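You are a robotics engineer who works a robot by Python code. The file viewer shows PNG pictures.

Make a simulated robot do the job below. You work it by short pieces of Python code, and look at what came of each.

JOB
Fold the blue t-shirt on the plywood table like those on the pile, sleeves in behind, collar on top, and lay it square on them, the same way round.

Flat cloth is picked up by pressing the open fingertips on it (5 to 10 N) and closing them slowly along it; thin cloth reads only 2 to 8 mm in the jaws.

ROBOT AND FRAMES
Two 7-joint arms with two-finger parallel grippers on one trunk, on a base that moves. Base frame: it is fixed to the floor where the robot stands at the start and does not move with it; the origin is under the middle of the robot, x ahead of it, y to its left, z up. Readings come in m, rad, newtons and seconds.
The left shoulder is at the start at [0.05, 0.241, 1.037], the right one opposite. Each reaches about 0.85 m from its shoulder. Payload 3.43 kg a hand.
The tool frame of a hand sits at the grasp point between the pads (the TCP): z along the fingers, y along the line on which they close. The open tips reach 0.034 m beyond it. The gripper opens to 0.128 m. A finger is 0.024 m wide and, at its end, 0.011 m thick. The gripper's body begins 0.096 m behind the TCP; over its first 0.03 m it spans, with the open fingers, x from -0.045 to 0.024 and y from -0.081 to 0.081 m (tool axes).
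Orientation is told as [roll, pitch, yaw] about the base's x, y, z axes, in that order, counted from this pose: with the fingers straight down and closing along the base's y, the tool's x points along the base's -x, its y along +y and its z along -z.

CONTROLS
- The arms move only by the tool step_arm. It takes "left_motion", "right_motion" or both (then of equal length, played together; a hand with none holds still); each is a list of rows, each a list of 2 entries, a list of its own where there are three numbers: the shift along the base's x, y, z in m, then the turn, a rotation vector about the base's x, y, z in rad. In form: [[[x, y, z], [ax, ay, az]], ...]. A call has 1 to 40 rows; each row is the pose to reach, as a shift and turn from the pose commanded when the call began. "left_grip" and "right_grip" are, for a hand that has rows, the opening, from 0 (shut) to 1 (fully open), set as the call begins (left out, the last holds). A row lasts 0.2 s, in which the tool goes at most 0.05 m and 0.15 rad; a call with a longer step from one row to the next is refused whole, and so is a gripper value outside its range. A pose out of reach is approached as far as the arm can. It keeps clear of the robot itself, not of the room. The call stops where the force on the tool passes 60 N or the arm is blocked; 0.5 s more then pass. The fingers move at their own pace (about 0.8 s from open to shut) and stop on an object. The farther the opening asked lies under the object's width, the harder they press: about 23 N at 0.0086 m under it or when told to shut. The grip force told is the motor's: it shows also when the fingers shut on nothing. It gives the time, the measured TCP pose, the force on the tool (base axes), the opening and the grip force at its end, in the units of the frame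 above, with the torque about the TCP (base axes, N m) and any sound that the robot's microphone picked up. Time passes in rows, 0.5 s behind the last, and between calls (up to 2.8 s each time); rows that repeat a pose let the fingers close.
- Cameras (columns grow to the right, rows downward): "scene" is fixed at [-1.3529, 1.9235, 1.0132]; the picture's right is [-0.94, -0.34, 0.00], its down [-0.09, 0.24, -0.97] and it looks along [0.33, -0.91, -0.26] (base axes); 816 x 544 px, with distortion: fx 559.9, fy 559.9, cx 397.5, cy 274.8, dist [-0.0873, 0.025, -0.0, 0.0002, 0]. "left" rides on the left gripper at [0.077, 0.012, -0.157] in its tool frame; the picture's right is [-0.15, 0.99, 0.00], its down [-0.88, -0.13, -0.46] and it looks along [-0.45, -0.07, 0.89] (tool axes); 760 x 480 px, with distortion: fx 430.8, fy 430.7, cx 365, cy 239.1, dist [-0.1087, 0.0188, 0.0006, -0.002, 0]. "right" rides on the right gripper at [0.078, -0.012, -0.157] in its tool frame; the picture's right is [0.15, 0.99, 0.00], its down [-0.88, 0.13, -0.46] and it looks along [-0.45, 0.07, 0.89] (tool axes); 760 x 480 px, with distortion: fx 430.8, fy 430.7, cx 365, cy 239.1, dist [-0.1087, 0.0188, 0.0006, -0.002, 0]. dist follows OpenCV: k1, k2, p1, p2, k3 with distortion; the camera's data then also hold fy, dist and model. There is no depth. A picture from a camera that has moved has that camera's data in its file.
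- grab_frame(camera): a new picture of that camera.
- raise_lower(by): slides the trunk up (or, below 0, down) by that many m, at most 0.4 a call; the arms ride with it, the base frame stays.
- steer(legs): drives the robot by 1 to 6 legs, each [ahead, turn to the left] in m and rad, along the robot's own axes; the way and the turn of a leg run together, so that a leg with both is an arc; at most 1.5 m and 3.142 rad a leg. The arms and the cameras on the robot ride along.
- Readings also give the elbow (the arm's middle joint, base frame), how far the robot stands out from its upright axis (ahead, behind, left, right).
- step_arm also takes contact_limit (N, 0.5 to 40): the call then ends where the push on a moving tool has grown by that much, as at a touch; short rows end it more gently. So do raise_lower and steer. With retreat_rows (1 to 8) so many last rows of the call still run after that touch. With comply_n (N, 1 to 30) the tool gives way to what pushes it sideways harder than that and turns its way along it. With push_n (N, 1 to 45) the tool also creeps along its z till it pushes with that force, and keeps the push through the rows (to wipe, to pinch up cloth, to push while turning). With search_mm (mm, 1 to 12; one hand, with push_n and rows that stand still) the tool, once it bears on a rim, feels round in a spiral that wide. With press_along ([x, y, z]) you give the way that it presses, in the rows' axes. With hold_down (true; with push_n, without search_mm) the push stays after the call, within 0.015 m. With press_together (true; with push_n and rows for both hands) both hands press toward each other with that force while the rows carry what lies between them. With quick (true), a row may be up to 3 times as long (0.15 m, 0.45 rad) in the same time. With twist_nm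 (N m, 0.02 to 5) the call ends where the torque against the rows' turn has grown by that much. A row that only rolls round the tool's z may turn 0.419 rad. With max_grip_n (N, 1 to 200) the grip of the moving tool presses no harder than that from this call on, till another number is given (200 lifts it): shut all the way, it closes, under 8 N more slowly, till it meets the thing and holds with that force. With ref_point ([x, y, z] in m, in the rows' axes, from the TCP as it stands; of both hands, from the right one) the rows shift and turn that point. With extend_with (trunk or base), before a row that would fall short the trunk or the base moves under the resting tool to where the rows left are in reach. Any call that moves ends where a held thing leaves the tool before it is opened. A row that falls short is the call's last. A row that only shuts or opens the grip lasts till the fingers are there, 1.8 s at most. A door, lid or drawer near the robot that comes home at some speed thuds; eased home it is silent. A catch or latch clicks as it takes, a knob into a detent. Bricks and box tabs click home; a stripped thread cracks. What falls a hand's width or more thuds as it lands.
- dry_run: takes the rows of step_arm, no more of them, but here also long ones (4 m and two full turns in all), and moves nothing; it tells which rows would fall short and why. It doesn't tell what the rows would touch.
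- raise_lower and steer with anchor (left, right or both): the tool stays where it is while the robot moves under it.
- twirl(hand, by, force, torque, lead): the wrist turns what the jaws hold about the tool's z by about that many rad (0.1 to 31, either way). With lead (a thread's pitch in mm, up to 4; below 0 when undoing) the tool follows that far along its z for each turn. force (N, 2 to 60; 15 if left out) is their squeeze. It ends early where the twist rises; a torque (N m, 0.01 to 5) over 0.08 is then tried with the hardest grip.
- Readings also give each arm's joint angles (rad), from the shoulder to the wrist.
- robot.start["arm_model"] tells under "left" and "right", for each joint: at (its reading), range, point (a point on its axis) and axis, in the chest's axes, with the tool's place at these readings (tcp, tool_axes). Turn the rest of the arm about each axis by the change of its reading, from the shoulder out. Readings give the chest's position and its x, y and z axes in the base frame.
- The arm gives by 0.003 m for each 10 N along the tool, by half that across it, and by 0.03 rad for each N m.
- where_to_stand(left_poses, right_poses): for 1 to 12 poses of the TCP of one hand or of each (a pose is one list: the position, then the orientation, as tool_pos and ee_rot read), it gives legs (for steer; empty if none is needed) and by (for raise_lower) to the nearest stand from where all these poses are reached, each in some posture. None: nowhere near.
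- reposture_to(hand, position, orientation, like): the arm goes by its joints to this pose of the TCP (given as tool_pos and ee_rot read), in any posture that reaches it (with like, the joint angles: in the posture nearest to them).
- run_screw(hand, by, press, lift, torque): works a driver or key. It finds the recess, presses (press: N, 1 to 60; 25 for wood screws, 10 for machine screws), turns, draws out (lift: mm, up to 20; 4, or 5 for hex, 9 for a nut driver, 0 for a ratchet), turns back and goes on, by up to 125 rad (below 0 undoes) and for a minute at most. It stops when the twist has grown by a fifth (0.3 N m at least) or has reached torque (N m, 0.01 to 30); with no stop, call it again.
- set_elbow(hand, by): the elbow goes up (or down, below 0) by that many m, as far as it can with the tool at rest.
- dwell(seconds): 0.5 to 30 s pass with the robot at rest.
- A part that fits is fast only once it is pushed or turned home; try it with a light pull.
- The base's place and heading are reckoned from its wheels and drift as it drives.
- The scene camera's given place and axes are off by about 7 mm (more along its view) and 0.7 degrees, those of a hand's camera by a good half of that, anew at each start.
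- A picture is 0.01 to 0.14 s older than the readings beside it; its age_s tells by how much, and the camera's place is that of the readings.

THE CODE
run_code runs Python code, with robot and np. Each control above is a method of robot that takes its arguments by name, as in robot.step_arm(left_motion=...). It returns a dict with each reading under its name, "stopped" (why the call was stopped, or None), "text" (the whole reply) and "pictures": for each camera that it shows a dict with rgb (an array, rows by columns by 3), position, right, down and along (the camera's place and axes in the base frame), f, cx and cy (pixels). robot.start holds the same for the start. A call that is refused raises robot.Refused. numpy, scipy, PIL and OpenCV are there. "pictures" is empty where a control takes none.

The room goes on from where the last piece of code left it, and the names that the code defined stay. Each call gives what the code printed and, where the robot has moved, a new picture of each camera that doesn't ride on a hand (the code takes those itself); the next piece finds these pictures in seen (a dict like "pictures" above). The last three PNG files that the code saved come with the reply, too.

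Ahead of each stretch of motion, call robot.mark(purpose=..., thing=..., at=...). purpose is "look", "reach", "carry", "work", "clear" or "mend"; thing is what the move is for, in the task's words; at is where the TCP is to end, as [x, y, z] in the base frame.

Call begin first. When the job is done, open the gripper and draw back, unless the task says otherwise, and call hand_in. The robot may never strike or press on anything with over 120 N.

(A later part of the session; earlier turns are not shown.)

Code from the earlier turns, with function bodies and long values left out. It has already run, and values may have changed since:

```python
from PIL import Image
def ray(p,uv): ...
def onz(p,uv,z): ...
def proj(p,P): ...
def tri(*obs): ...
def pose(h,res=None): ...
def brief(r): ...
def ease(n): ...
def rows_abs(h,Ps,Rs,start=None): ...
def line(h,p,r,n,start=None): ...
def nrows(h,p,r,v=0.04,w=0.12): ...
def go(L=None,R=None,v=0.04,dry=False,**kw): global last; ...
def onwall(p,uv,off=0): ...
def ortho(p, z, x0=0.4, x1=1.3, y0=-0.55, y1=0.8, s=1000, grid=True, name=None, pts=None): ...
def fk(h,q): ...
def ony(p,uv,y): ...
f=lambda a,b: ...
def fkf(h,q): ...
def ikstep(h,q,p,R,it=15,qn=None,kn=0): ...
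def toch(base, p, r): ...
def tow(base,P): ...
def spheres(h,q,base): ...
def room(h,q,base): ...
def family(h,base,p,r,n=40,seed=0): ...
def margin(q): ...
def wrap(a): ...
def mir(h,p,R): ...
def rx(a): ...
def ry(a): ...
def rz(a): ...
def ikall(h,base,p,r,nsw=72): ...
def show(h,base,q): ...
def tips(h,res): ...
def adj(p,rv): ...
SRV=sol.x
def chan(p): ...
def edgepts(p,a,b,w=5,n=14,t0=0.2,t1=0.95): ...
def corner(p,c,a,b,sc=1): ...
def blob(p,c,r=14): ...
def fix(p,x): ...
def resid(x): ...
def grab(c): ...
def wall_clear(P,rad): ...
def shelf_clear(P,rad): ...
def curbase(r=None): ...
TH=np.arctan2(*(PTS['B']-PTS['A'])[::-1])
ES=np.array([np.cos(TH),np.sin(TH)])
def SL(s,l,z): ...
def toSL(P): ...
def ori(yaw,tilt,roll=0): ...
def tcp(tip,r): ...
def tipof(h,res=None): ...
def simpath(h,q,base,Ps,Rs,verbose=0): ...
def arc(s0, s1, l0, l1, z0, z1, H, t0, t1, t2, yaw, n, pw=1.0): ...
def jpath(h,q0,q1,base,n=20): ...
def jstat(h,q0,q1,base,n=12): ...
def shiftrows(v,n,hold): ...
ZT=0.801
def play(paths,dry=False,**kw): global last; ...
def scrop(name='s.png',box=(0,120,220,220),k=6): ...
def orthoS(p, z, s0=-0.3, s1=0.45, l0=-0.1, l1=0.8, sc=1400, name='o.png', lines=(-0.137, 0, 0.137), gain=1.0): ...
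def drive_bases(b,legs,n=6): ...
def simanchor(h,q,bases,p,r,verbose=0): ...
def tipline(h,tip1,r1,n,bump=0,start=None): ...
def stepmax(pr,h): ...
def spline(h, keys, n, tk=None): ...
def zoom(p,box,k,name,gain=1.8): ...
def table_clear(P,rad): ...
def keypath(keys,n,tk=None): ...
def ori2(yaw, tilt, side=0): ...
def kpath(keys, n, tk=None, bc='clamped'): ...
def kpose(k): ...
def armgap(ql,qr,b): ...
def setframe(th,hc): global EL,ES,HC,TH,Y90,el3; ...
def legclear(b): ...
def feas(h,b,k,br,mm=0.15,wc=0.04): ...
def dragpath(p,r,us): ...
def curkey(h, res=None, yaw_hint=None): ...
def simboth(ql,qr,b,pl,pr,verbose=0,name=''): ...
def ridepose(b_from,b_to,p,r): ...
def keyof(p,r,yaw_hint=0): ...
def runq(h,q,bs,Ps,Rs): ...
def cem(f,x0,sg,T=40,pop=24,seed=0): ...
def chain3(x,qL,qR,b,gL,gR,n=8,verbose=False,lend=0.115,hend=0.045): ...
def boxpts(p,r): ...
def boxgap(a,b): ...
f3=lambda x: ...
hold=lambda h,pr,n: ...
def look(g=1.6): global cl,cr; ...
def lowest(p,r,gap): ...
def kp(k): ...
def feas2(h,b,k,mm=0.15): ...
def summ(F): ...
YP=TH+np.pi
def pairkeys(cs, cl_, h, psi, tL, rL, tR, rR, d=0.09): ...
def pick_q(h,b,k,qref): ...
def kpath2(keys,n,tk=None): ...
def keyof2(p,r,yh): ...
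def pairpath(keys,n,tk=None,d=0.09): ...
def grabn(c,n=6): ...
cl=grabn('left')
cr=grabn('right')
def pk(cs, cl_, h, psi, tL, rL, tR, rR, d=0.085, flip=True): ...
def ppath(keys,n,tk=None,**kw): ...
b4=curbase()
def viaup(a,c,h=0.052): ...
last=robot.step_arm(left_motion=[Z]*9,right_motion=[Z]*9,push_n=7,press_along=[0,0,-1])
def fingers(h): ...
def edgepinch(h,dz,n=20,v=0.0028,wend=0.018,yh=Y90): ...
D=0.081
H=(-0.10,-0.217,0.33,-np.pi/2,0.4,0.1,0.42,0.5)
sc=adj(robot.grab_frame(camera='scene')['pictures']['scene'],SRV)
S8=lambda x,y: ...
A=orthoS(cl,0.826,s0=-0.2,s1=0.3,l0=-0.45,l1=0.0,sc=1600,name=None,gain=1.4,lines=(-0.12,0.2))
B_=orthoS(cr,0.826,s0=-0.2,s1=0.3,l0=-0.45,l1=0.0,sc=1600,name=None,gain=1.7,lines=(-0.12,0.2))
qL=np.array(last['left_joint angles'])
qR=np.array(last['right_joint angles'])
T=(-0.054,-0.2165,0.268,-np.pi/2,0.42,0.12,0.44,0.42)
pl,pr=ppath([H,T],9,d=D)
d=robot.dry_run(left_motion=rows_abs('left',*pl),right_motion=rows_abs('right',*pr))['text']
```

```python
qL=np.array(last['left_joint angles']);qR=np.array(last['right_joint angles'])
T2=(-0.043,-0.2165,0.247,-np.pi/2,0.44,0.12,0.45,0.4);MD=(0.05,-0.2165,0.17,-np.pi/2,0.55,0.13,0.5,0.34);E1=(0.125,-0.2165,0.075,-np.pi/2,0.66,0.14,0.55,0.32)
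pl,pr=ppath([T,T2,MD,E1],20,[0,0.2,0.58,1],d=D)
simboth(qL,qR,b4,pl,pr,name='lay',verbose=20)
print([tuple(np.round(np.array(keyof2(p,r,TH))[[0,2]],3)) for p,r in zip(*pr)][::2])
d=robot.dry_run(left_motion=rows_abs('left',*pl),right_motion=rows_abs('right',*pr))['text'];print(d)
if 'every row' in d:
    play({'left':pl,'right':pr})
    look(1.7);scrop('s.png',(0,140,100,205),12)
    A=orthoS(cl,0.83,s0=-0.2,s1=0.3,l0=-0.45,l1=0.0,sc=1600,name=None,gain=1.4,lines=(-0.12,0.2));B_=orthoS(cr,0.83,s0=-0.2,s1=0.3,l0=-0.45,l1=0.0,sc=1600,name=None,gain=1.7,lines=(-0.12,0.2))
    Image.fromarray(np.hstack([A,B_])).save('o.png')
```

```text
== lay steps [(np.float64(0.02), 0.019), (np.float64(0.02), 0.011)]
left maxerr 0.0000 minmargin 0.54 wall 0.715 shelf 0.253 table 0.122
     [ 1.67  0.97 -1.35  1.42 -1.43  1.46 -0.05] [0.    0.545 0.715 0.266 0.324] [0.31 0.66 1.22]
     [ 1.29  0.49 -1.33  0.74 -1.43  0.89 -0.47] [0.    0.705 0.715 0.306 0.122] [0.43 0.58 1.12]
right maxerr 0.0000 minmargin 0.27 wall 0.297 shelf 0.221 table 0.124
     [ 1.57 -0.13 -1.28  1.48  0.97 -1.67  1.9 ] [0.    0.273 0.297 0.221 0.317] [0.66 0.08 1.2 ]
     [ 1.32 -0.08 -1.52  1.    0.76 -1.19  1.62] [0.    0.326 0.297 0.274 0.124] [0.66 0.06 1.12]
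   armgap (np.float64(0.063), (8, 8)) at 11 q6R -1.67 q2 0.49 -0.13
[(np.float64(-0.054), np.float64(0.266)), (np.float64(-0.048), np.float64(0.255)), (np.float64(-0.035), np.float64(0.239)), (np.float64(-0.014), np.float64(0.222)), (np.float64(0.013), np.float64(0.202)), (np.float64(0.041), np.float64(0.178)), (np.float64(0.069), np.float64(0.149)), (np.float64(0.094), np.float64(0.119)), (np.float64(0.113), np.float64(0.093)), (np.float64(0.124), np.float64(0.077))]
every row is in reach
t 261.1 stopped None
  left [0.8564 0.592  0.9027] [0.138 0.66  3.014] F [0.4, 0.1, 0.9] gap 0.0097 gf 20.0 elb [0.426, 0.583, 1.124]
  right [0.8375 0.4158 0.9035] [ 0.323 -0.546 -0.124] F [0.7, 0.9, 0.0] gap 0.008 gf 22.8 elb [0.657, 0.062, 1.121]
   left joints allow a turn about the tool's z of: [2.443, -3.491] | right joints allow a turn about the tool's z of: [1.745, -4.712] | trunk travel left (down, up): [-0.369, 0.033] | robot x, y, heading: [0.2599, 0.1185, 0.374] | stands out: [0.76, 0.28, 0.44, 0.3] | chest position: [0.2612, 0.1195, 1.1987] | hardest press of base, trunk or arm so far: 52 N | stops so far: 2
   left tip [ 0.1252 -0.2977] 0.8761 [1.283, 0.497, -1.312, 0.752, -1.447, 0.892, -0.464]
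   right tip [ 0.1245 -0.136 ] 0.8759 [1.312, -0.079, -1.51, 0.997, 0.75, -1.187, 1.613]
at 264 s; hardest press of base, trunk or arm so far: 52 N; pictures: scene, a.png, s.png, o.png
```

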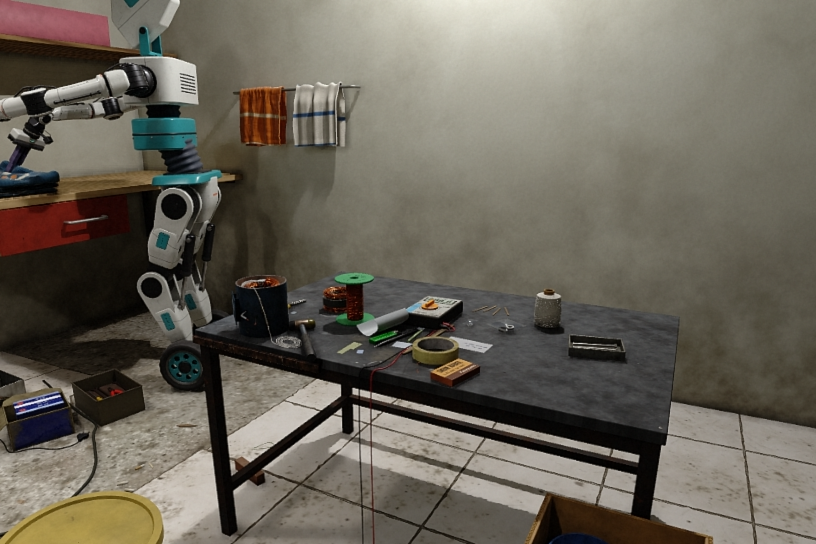

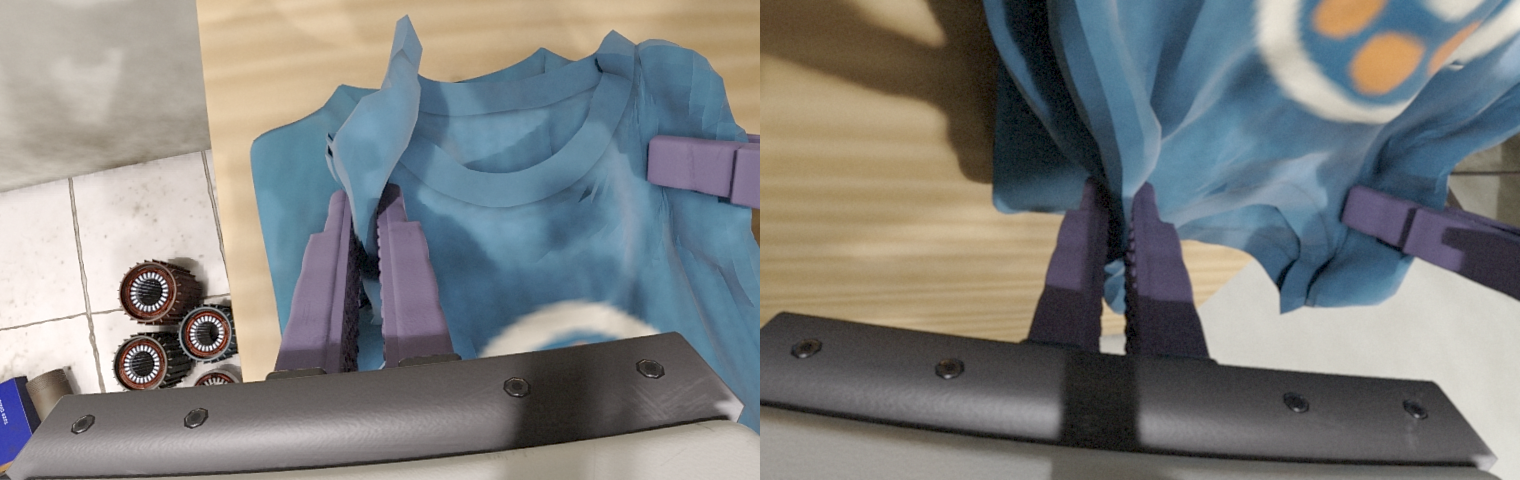

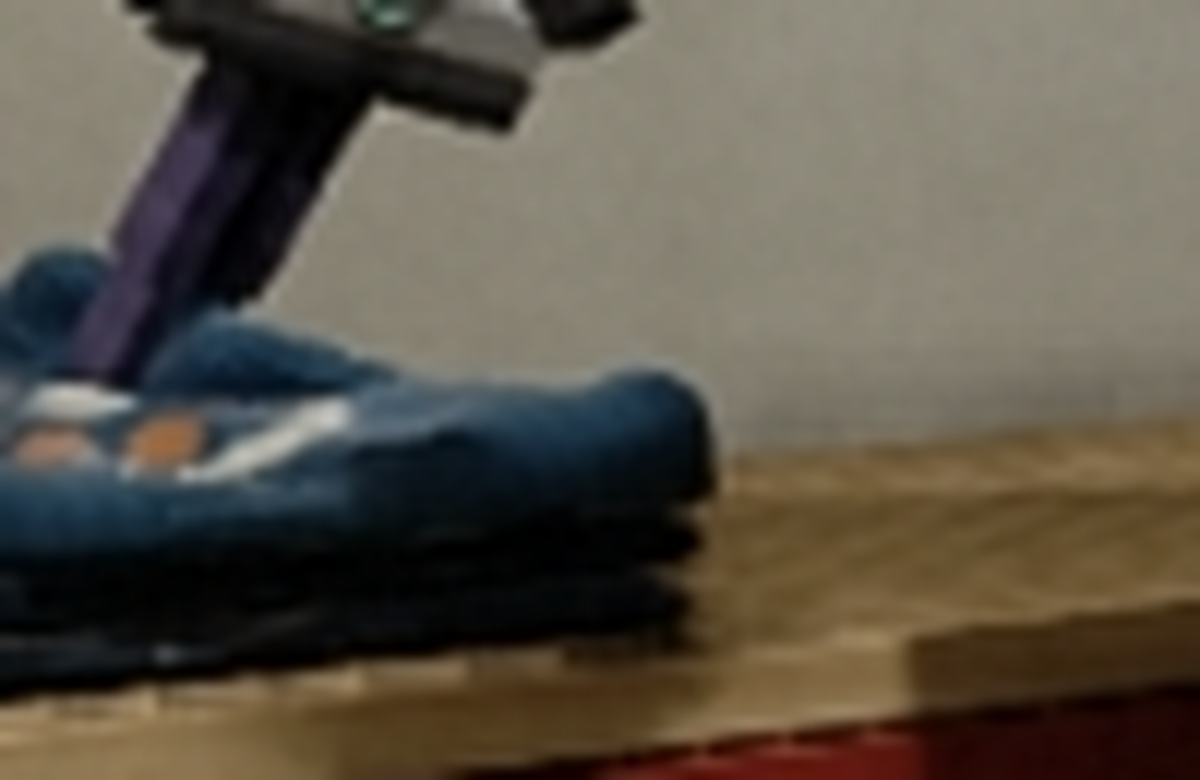

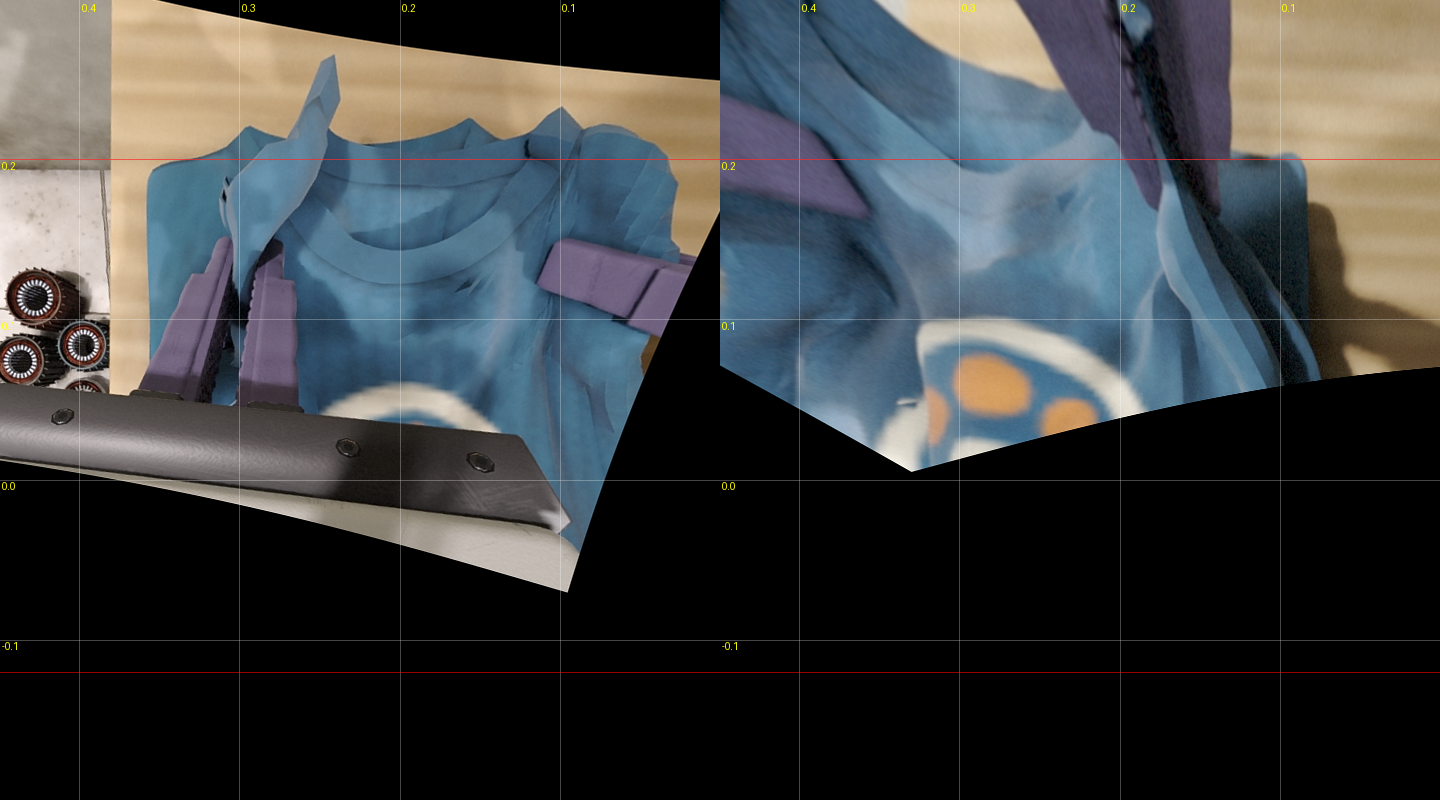

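```python
qL=np.array(last['left_joint angles']);qR=np.array(last['right_joint angles'])
E2=(0.142,-0.2165,0.068,-np.pi/2,0.68,0.14,0.56,0.3)
pl,pr=ppath([E1,E2],4,d=D)
simboth(qL,qR,b4,pl,pr,name='lay',verbose=4)
d=robot.dry_run(left_motion=rows_abs('left',*pl),right_motion=rows_abs('right',*pr))['text'];print(d)
if 'every row' in d:
    play({'left':pl,'right':pr})
    look(1.7);scrop('s.png',(0,140,100,205),12)
```

```text
== lay steps [(np.float64(0.006), 0.007), (np.float64(0.006), 0.008)]
left maxerr 0.0000 minmargin 0.55 wall 0.715 shelf 0.306 table 0.113
     [ 1.28  0.48 -1.31  0.72 -1.44  0.89 -0.48] [0.    0.684 0.715 0.306 0.12 ] [0.43 0.58 1.12]
     [ 1.28  0.4  -1.28  0.59 -1.41  0.88 -0.57] [0.    0.554 0.715 0.308 0.113] [0.44 0.56 1.12]
right maxerr 0.0000 minmargin 0.29 wall 0.297 shelf 0.277 table 0.117
     [ 1.31 -0.08 -1.51  0.98  0.75 -1.19  1.61] [0.    0.321 0.297 0.277 0.123] [0.66 0.06 1.12]
     [ 1.31 -0.11 -1.51  0.9   0.76 -1.16  1.57] [0.    0.294 0.297 0.281 0.117] [0.65 0.07 1.12]
   armgap (np.float64(0.061), (8, 8)) at 3 q6R -1.19 q2 0.4 -0.11
every row is in reach
t 268.5 stopped None
  left [0.8725 0.5898 0.8953] [0.143 0.677 3.016] F [-0.8, -0.4, 0.8] gap 0.0097 gf 19.3 elb [0.445, 0.563, 1.121]
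  right [0.8543 0.4138 0.8969] [ 0.3   -0.558 -0.124] F [1.3, -0.6, -1.5] gap 0.008 gf 23.0 elb [0.651, 0.071, 1.121]
   left joints allow a turn about the tool's z of: [2.443, -3.665] | right joints allow a turn about the tool's z of: [1.745, -4.712] | trunk travel left (down, up): [-0.369, 0.033] | robot x, y, heading: [0.2599, 0.1185, 0.374] | stands out: [0.77, 0.28, 0.41, 0.3] | chest position: [0.2611, 0.1195, 1.1987] | hardest press of base, trunk or arm so far: 52 N | stops so far: 2
   left tip [ 0.1418 -0.2974] 0.8691 [1.281, 0.408, -1.281, 0.593, -1.412, 0.887, -0.567]
   right tip [ 0.1418 -0.1354] 0.8693 [1.309, -0.112, -1.51, 0.892, 0.754, -1.157, 1.562]
at 271 s; hardest press of base, trunk or arm so far: 52 N; pictures: scene, a.png, s.png
```

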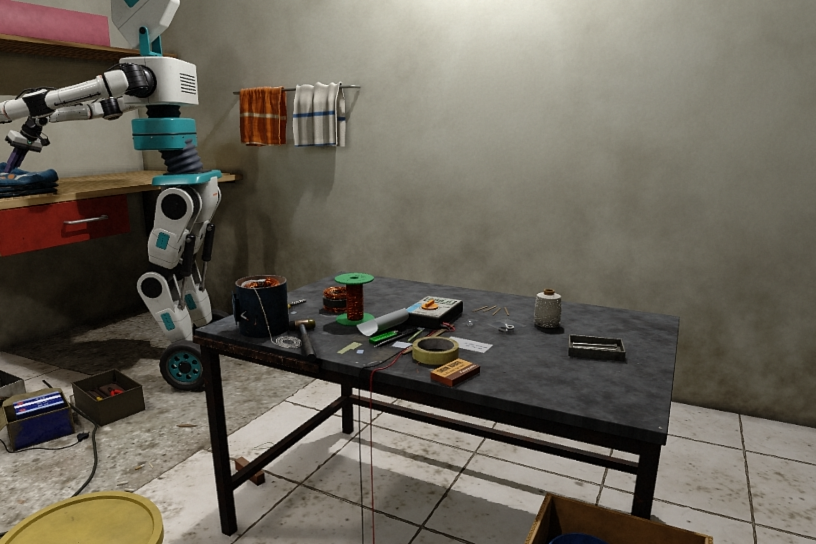

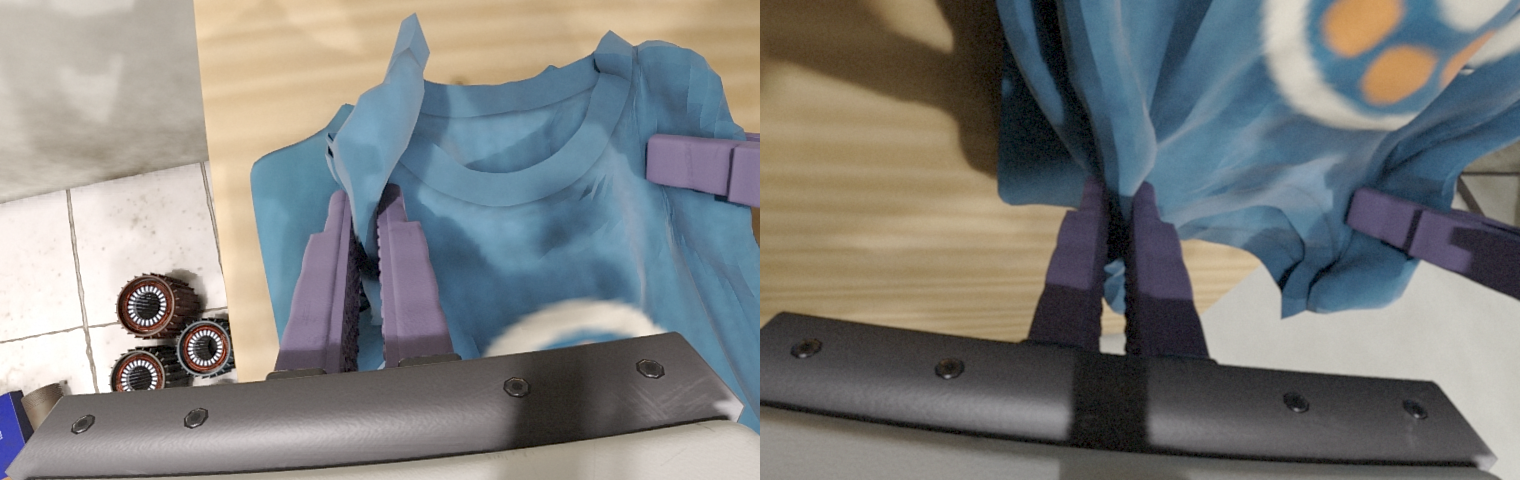

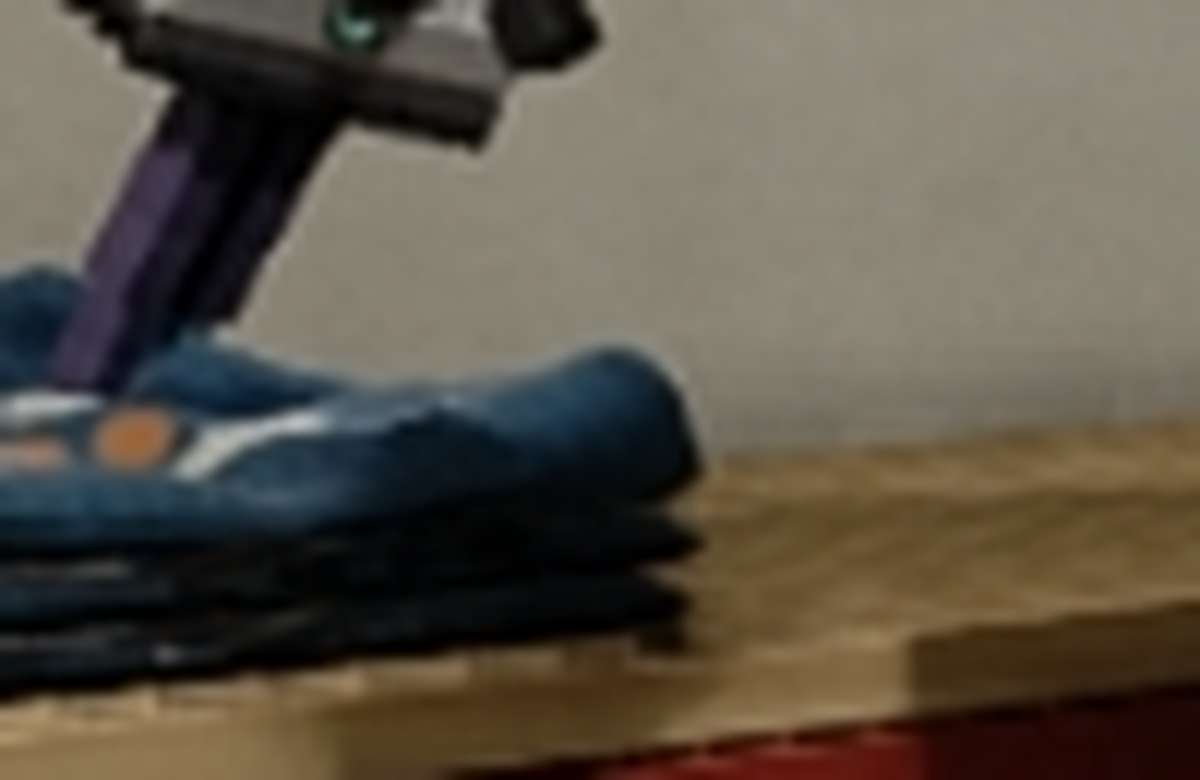

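```python
qL=np.array(last['left_joint angles']);qR=np.array(last['right_joint angles'])
eL,eR=pk(*E2,d=D)
def off(k,ds,dl,dh,dt=0,dr=0):return (k[0]+ds,k[1]+dl,k[2]+dh,k[3]+dt,k[4],k[5]+dr)
pl=kpath2([eL,off(eL,0,-0.008,0.012),off(eL,-0.02,-0.015,0.06)],8,[0,0.4,1]);pr=kpath2([eR,off(eR,0,0.008,0.014),off(eR,-0.02,0.02,0.06)],8,[0,0.4,1])
pl[0][0]=pl[0][0]+[0,0,0.002];pr[0][0]=pr[0][0]+[0,0,0.002]
simboth(qL,qR,b4,pl,pr,name='release',verbose=8)
d=robot.dry_run(left_motion=rows_abs('left',*pl),right_motion=rows_abs('right',*pr))['text'];print(d)
if 'every row' in d:
    robot.mark(purpose='clear',thing='folded blue t-shirt on the pile',at=[float(v) for v in pr[0][-1]])
    play({'left':pl,'right':pr},left_grip=0.72,right_grip=0.72)
    look(1.5);scrop('s.png',(0,140,100,205),12)
    A=orthoS(cl,0.838,s0=-0.2,s1=0.3,l0=-0.45,l1=0.0,sc=1600,name=None,gain=1.4,lines=(-0.12,0.2));B_=orthoS(cr,0.838,s0=-0.2,s1=0.3,l0=-0.45,l1=0.0,sc=1600,name=None,gain=1.7,lines=(-0.12,0.2))
    Image.fromarray(np.hstack([A,B_])).save('o.png')
```

```text
== release steps [(np.float64(0.014), 0.0), (np.float64(0.014), 0.0)]
left maxerr 0.0000 minmargin 0.51 wall 0.715 shelf 0.265 table 0.116
     [ 1.29  0.4  -1.28  0.58 -1.41  0.89 -0.57] [0.    0.546 0.715 0.305 0.116] [0.45 0.56 1.12]
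     [ 1.36  0.54 -1.3   0.78 -1.43  0.96 -0.45] [0.    0.747 0.715 0.265 0.173] [0.42 0.59 1.15]
right maxerr 0.0000 minmargin 0.30 wall 0.297 shelf 0.246 table 0.120
     [ 1.32 -0.1  -1.51  0.91  0.76 -1.16  1.56] [0.    0.3   0.297 0.279 0.12 ] [0.65 0.07 1.12]
     [ 1.39 -0.   -1.47  1.16  0.79 -1.33  1.63] [0.    0.4   0.297 0.246 0.177] [0.67 0.04 1.14]
   armgap (np.float64(0.064), (8, 8)) at 0 q6R -1.33 q2 0.39 -0.1
every row is in reach
t 276.5 stopped None
  left [0.8548 0.6071 0.9558] [0.14  0.682 3.014] F [-1.2, 1.3, -0.2] gap 0.0925 gf 0.1 elb [0.4191, 0.596, 1.145]
  right [0.8325 0.3953 0.9565] [ 0.295 -0.564 -0.122] F [1.1, 0.6, 0.1] gap 0.0925 gf 0.0 elb [0.673, 0.043, 1.148]
   left joints allow a turn about the tool's z of: [2.443, -3.491] | right joints allow a turn about the tool's z of: [1.745, -4.887] | trunk travel left (down, up): [-0.369, 0.033] | robot x, y, heading: [0.2599, 0.1185, 0.374] | stands out: [0.78, 0.28, 0.45, 0.29] | chest position: [0.2612, 0.1194, 1.1974] | hardest press of base, trunk or arm so far: 52 N | stops so far: 2
   left tip [ 0.1223 -0.3124] 0.9297 [1.36, 0.55, -1.295, 0.799, -1.438, 0.962, -0.442]
   right tip [ 0.1227 -0.1142] 0.929 [1.403, -0.002, -1.487, 1.166, 0.803, -1.33, 1.635]
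at 277 s; hardest press of base, trunk or arm so far: 52 N; pictures: scene, a.png, s.png, o.png
```

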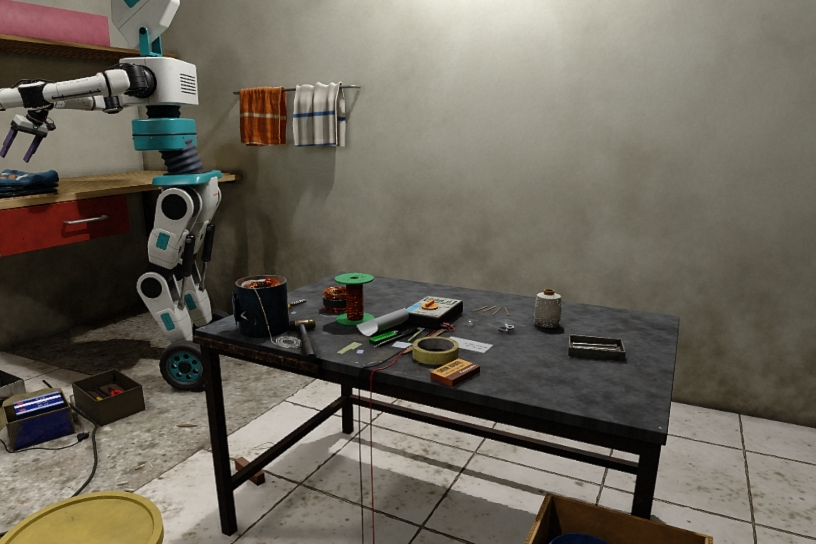

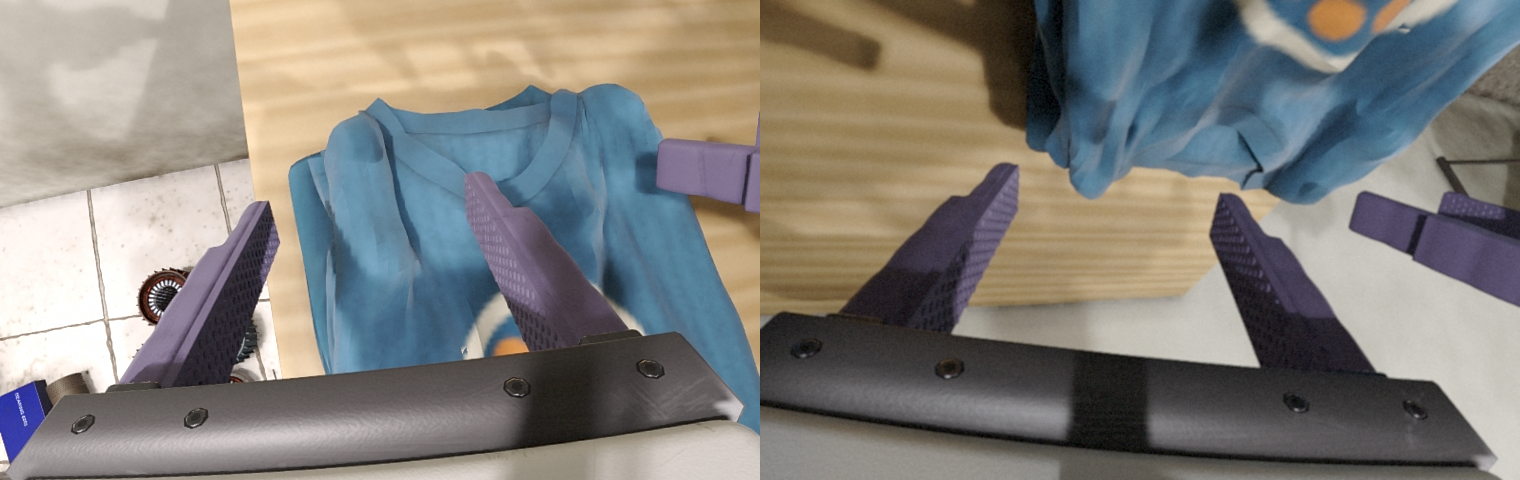

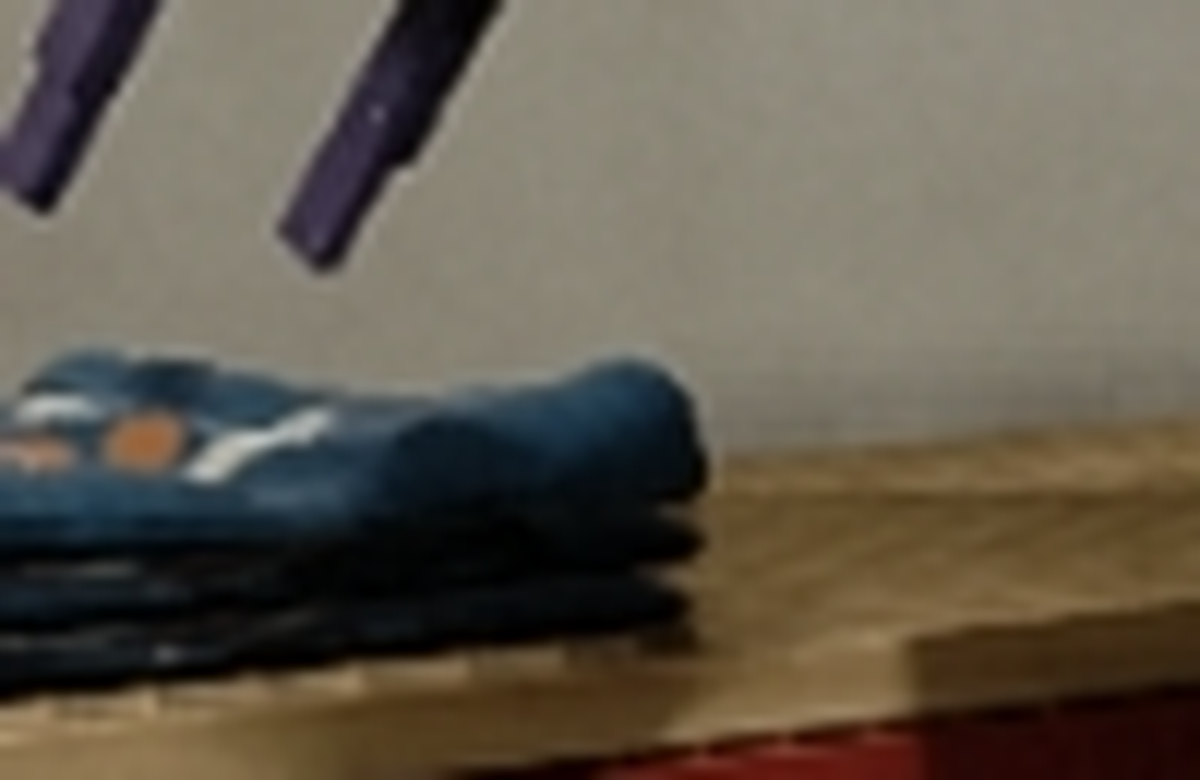

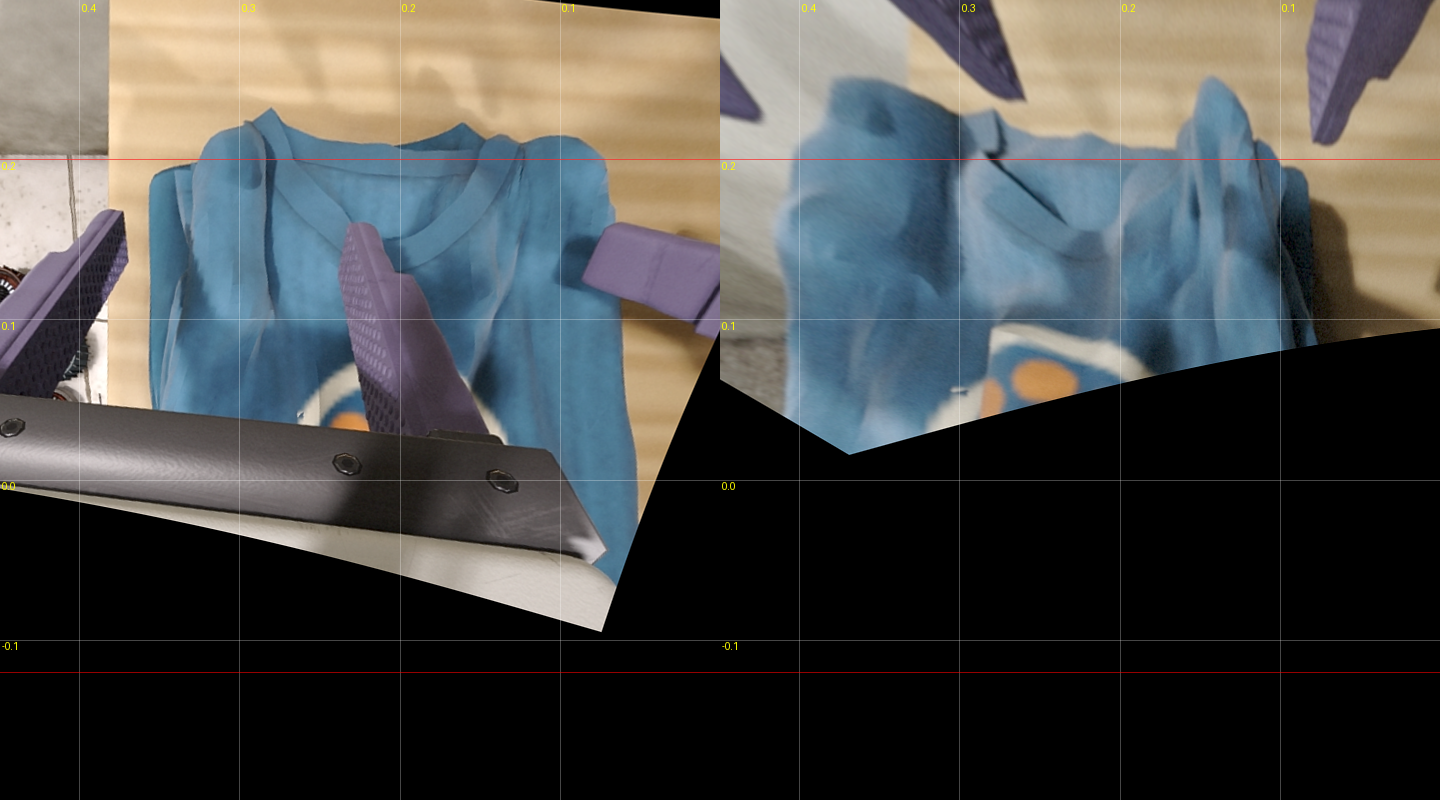

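```python
pic_r=(cl,cr);cl=grabn('left',3);cr=grabn('right',4)
zoom(cl,(270,70,760,400),3,'z.png',gain=1.0);zoom(cr,(250,0,760,230),3,'z2.png',gain=1.4)
for n,a,b_ in(('left arch end',(345,121),(540,204)),('right arch end',(612,85),(335,197)),('left neck',(362,112),(486,188)),('spot',(465,352),(613,22)),('dot',(508,348),(578,20))):
    X,e=tri((cl,a),(cr,b_));print(n,toSL(X).round(3),X[2].round(3),e)
```

```text
left arch end [[ 0.202 -0.31 ]] 0.871 [0.0015, 0.0015]
right arch end [[ 0.191 -0.126]] 0.879 [0.0004, 0.0004]
left neck [[ 0.232 -0.291]] 0.83 [0.0052, 0.0052]
spot [[ 0.046 -0.262]] 0.85 [0.006, 0.006]
dot [[ 0.045 -0.235]] 0.856 [0.0086, 0.0086]
at 277 s; hardest press of base, trunk or arm so far: 52 N; pictures: z.png, z2.png
```

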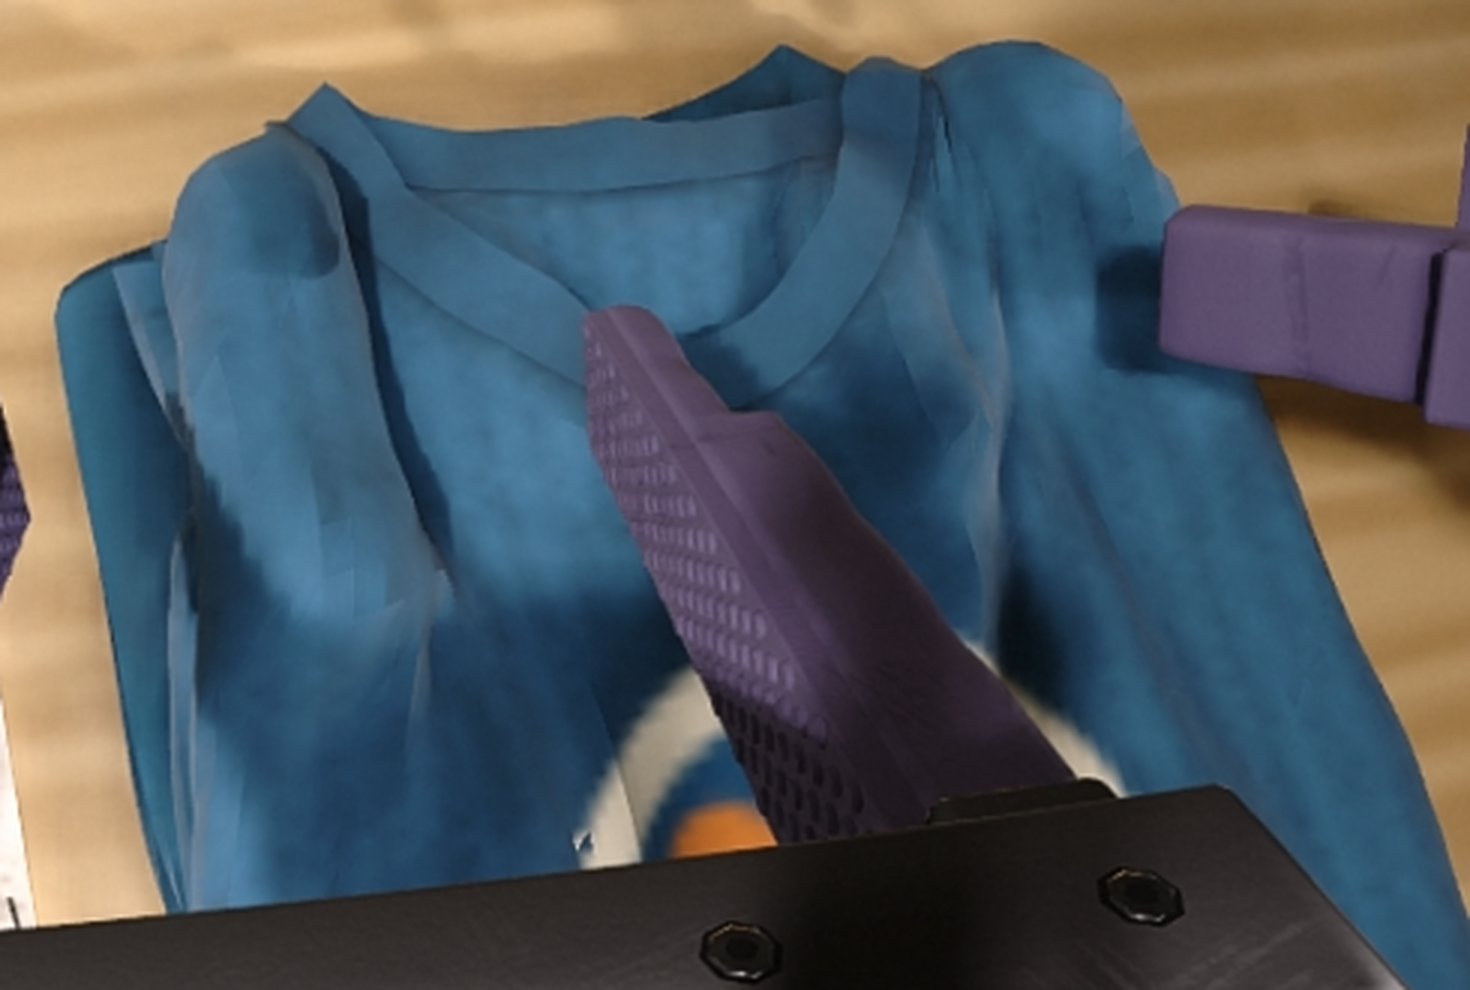

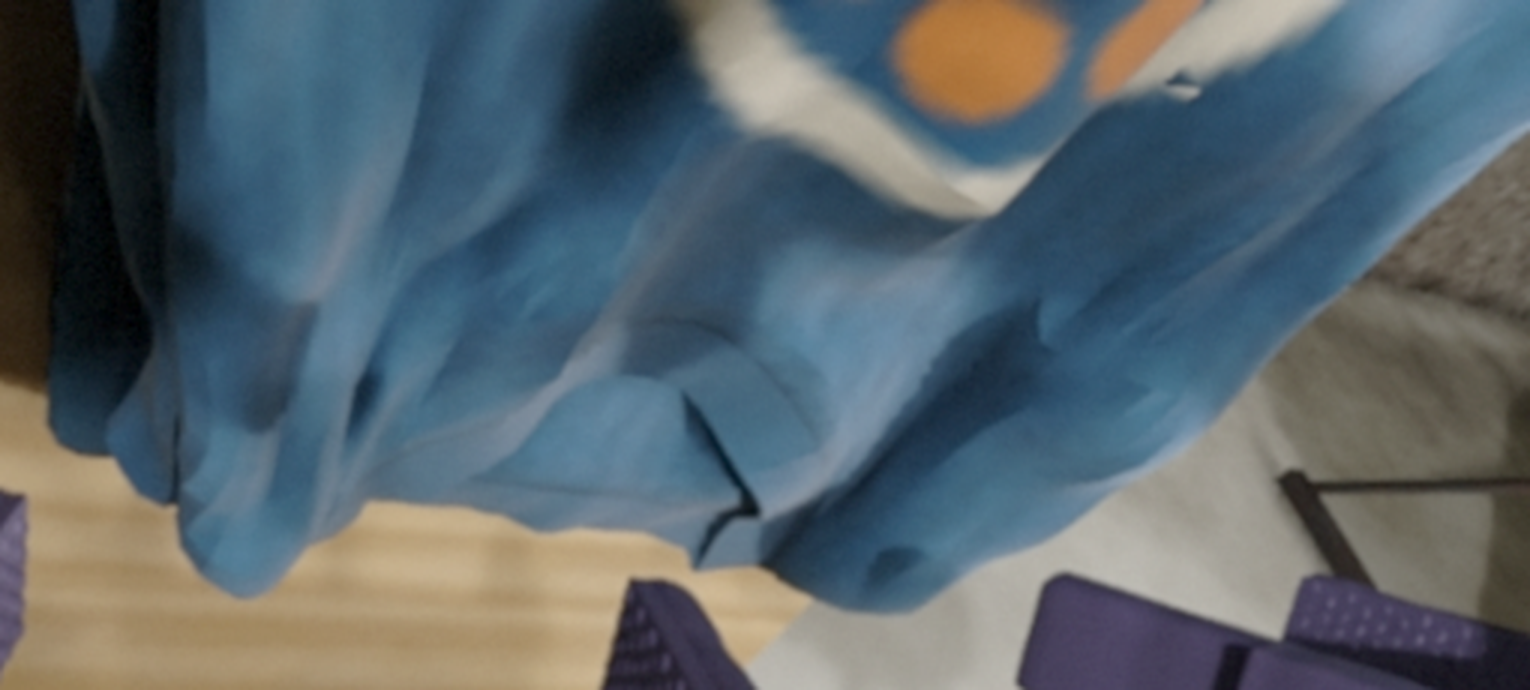

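```python
qL=np.array(last['left_joint angles']);qR=np.array(last['right_joint angles'])
cL=keyof2(*pose('left'),YP);cR=keyof2(*pose('right'),TH);print(np.round(cL,3),np.round(cR,3))
zc=lambda z,t,r:z+0.012*np.sin(t)+0.012*np.sin(r)*np.cos(t)-ZT
KLf=lambda s,l,z:(s,l,zc(z,0.74,0.03),-0.74,YP,0.03);KRf=lambda s,l,z:(s,l,zc(z,0.6,0.18),0.6,TH,0.18)
KL=[cL,KLf(0.155,-0.352,0.875),KLf(0.163,-0.345,0.854),KLf(0.163,-0.326,0.847),KLf(0.163,-0.315,0.836)]
KR=[cR,KRf(0.155,-0.088,0.875),KRf(0.163,-0.096,0.854),KRf(0.163,-0.115,0.847),KRf(0.163,-0.127,0.835)]
tk=[0,0.38,0.58,0.78,1]
pl=kpath2(KL,17,tk);pr=kpath2(KR,17,tk)
simboth(qL,qR,b4,pl,pr,name='lay arches',verbose=6);print(min(boxgap((p,r),(p2,r2)) for p,r,p2,r2 in zip(*pl,*pr)))
print([tuple(float(v) for v in np.round(np.array(keyof2(p,r,YP))[[1,2]],3)) for p,r in zip(*pl)])
d=robot.dry_run(left_motion=rows_abs('left',*pl),right_motion=rows_abs('right',*pr))['text'];print(d)
```

```text
[ 0.122 -0.312  0.129 -0.682  3.014  0.14 ] [ 0.123 -0.114  0.128  0.564 -0.122  0.295]
== lay arches steps [(np.float64(0.014), 0.027), (np.float64(0.012), 0.026)]
left maxerr 0.0082 minmargin 0.00 wall 0.715 shelf 0.265 table 0.084
     [ 1.36  0.53 -1.29  0.77 -1.44  0.96 -0.46] [0.    0.734 0.715 0.265 0.172] [0.42 0.59 1.14]
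     [ 1.33  0.26 -1.22  0.23 -1.38  0.83 -0.8 ] [0.    0.196 0.715 0.301 0.12 ] [0.47 0.53 1.13]
     [ 1.33  0.13 -1.17  0.03 -1.35  0.81 -0.92] [0.004 0.    0.715 0.319 0.097] [0.49 0.49 1.13]
     [ 1.31  0.12 -1.19  0.03 -1.33  0.79 -0.91] [0.008 0.    0.715 0.33  0.084] [0.49 0.49 1.12]
right maxerr 0.0000 minmargin 0.14 wall 0.297 shelf 0.244 table 0.092
     [ 1.4   0.   -1.49  1.16  0.8  -1.33  1.64] [0.    0.402 0.297 0.244 0.175] [0.67 0.04 1.15]
     [ 1.35 -0.03 -1.56  1.01  0.76 -1.31  1.61] [0.    0.366 0.297 0.262 0.127] [0.66 0.05 1.13]
     [ 1.32 -0.17 -1.56  0.76  0.76 -1.2   1.54] [0.    0.233 0.297 0.288 0.105] [0.64 0.09 1.12]
     [ 1.3  -0.26 -1.56  0.58  0.77 -1.13  1.49] [0.    0.138 0.297 0.306 0.092] [0.62 0.11 1.12]
   armgap (np.float64(0.056), (8, 8)) at 16 q6R -1.34 q2 0.12 -0.26
0.0549
[(-0.315, 0.127), (-0.32, 0.122), (-0.328, 0.114), (-0.336, 0.106), (-0.344, 0.096), (-0.35, 0.086), (-0.353, 0.078), (-0.352, 0.071), (-0.349, 0.065), (-0.344, 0.061), (-0.339, 0.059), (-0.333, 0.057), (-0.327, 0.055), (-0.322, 0.052), (-0.319, 0.048), (-0.316, 0.045), (-0.315, 0.043)]
every row is in reach
at 277 s; hardest press of base, trunk or arm so far: 52 N; pictures: scene
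```

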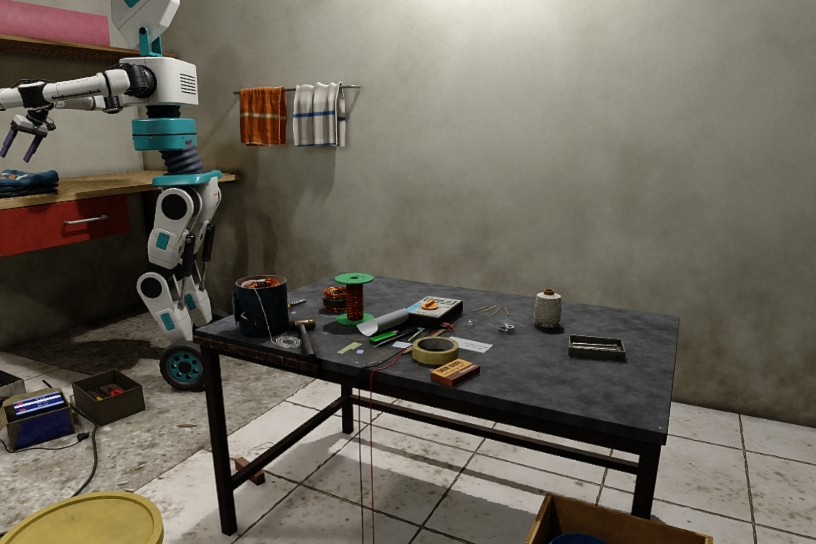

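```python
KLf=lambda s,l,z:(s,l-0.002,zc(z,0.8,0),-0.8,YP+0.28,0.0);KRf=lambda s,l,z:(s,l-0.003,zc(z,0.66,0),0.66,TH+0.42,0.0)
KL=[cL,KLf(0.155,-0.352,0.875),KLf(0.163,-0.345,0.854),KLf(0.163,-0.326,0.847),KLf(0.163,-0.316,0.836)]
KR=[cR,KRf(0.155,-0.088,0.875),KRf(0.163,-0.096,0.854),KRf(0.163,-0.115,0.847),KRf(0.163,-0.126,0.835)]
pl=kpath2(KL,17,tk);pr=kpath2(KR,17,tk)
q1,q2=simboth(qL,qR,b4,pl,pr,name='lay arches',verbose=8);g=min(boxgap((p,r),(p2,r2)) for p,r,p2,r2 in zip(*pl,*pr));print(g,stepmax(pl,'left'),stepmax(pr,'right'))
simboth(q1,q2,b4,kpath2([KL[-1],KLf(0.163,-0.342,0.827)],4),kpath2([KR[-1],KRf(0.163,-0.10,0.827)],4),name='drag',verbose=4)
d=robot.dry_run(left_motion=rows_abs('left',*pl),right_motion=rows_abs('right',*pr))['text'];print(d)
```

```text
== lay arches steps [(np.float64(0.013), 0.086), (np.float64(0.012), 0.076)]
left maxerr 0.0000 minmargin 0.73 wall 0.715 shelf 0.266 table 0.082
     [ 1.36  0.54 -1.3   0.8  -1.45  0.94 -0.43] [0.    0.761 0.715 0.266 0.172] [0.42 0.59 1.14]
     [ 1.29  0.44 -1.5   0.77 -1.88  0.56  0.23] [0.    0.732 0.715 0.319 0.103] [0.44 0.57 1.12]
     [ 1.27  0.44 -1.54  0.86 -2.01  0.55  0.41] [0.    0.82  0.715 0.338 0.082] [0.43 0.57 1.11]
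     [ 1.27  0.44 -1.54  0.86 -2.01  0.55  0.41] [0.    0.82  0.715 0.338 0.082] [0.43 0.57 1.11]
right maxerr 0.0000 minmargin 0.23 wall 0.297 shelf 0.243 table 0.089
     [ 1.4   0.   -1.49  1.16  0.81 -1.33  1.62] [0.    0.404 0.297 0.244 0.175] [0.67 0.04 1.15]
     [ 1.35  0.   -1.63  1.05  0.76 -1.18  1.32] [0.    0.405 0.297 0.259 0.111] [0.67 0.04 1.13]
     [ 1.31 -0.17 -1.63  0.75  0.77 -1.08  1.24] [0.    0.234 0.297 0.291 0.089] [0.64 0.09 1.12]
     [ 1.31 -0.17 -1.63  0.75  0.77 -1.08  1.24] [0.    0.234 0.297 0.291 0.089] [0.64 0.09 1.12]
   armgap (np.float64(0.025), (8, 8)) at 16 q6R -1.33 q2 0.43 -0.17
0.0269 (np.float64(0.013), 0.086) (np.float64(0.012), 0.076)
== drag steps [(np.float64(0.009), 0.0), (np.float64(0.009), 0.0)]
left maxerr 0.0000 minmargin 0.66 wall 0.715 shelf 0.339 table 0.073
     [ 1.26  0.43 -1.54  0.83 -1.99  0.54  0.38] [0.    0.799 0.715 0.339 0.081] [0.44 0.57 1.11]
     [ 1.25  0.4  -1.5   0.7  -1.86  0.51  0.18] [0.    0.662 0.715 0.346 0.073] [0.44 0.56 1.11]
right maxerr 0.0000 minmargin 0.25 wall 0.297 shelf 0.279 table 0.081
     [ 1.31 -0.15 -1.64  0.78  0.77 -1.09  1.26] [0.    0.254 0.297 0.289 0.087] [0.64 0.08 1.12]
     [ 1.3  -0.05 -1.65  0.93  0.74 -1.11  1.32] [0.    0.351 0.297 0.279 0.081] [0.66 0.05 1.11]
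   armgap (np.float64(0.033), (8, 8)) at 0 q6R -1.11 q2 0.4 -0.15
every row is in reach
at 277 s; hardest press of base, trunk or arm so far: 52 N; pictures: scene
```

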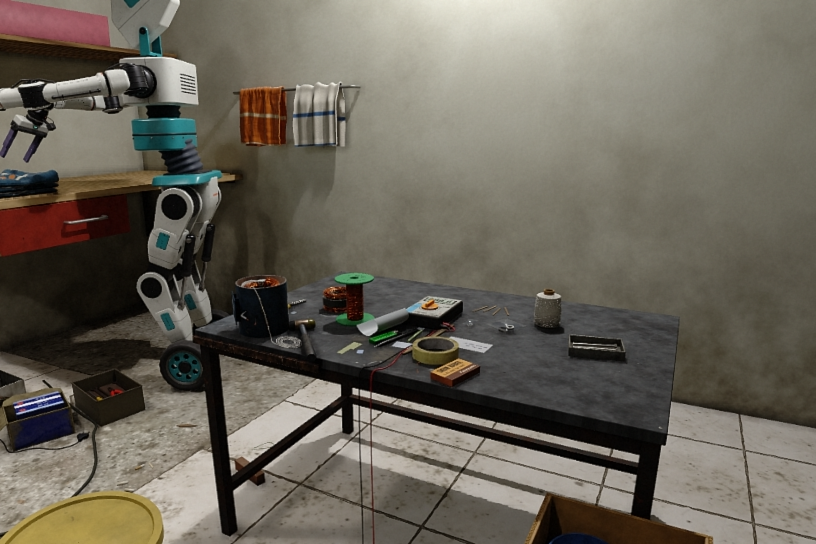

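```python
robot.mark(purpose='work',thing='blue t-shirt on the pile: smooth both shoulders flat',at=[float(v) for v in pr[0][-1]])
play({'left':pl,'right':pr},left_grip=0.02,right_grip=0.02)
look(1.5);scrop('s.png',(0,140,100,205),12)
```

```text
t 280.5 stopped None
  left [0.8921 0.5969 0.8682] [ 0.003  0.803 -2.979] F [0.9, 1.0, 2.8] gap 0.0021 gf 0.1 elb [0.435, 0.571, 1.114]
  right [0.8725 0.4078 0.8693] [ 0.002 -0.658  0.293] F [0.7, -0.2, 2.1] gap 0.0023 gf 0.1 elb [0.64, 0.087, 1.117]
   left joints allow a turn about the tool's z of: [3.491, -3.142] | right joints allow a turn about the tool's z of: [1.92, -4.363] | trunk travel left (down, up): [-0.369, 0.033] | robot x, y, heading: [0.2599, 0.1185, 0.374] | stands out: [0.8, 0.28, 0.42, 0.3] | chest position: [0.261, 0.1195, 1.1965] | hardest press of base, trunk or arm so far: 52 N | stops so far: 2
   left tip [ 0.1628 -0.3185] 0.8446 [1.279, 0.45, -1.574, 0.874, -2.014, 0.538, 0.442]
   right tip [ 0.1624 -0.1301] 0.8424 [1.309, -0.176, -1.627, 0.74, 0.771, -1.082, 1.236]
at 283 s; hardest press of base, trunk or arm so far: 52 N; pictures: scene, a.png, s.png
```

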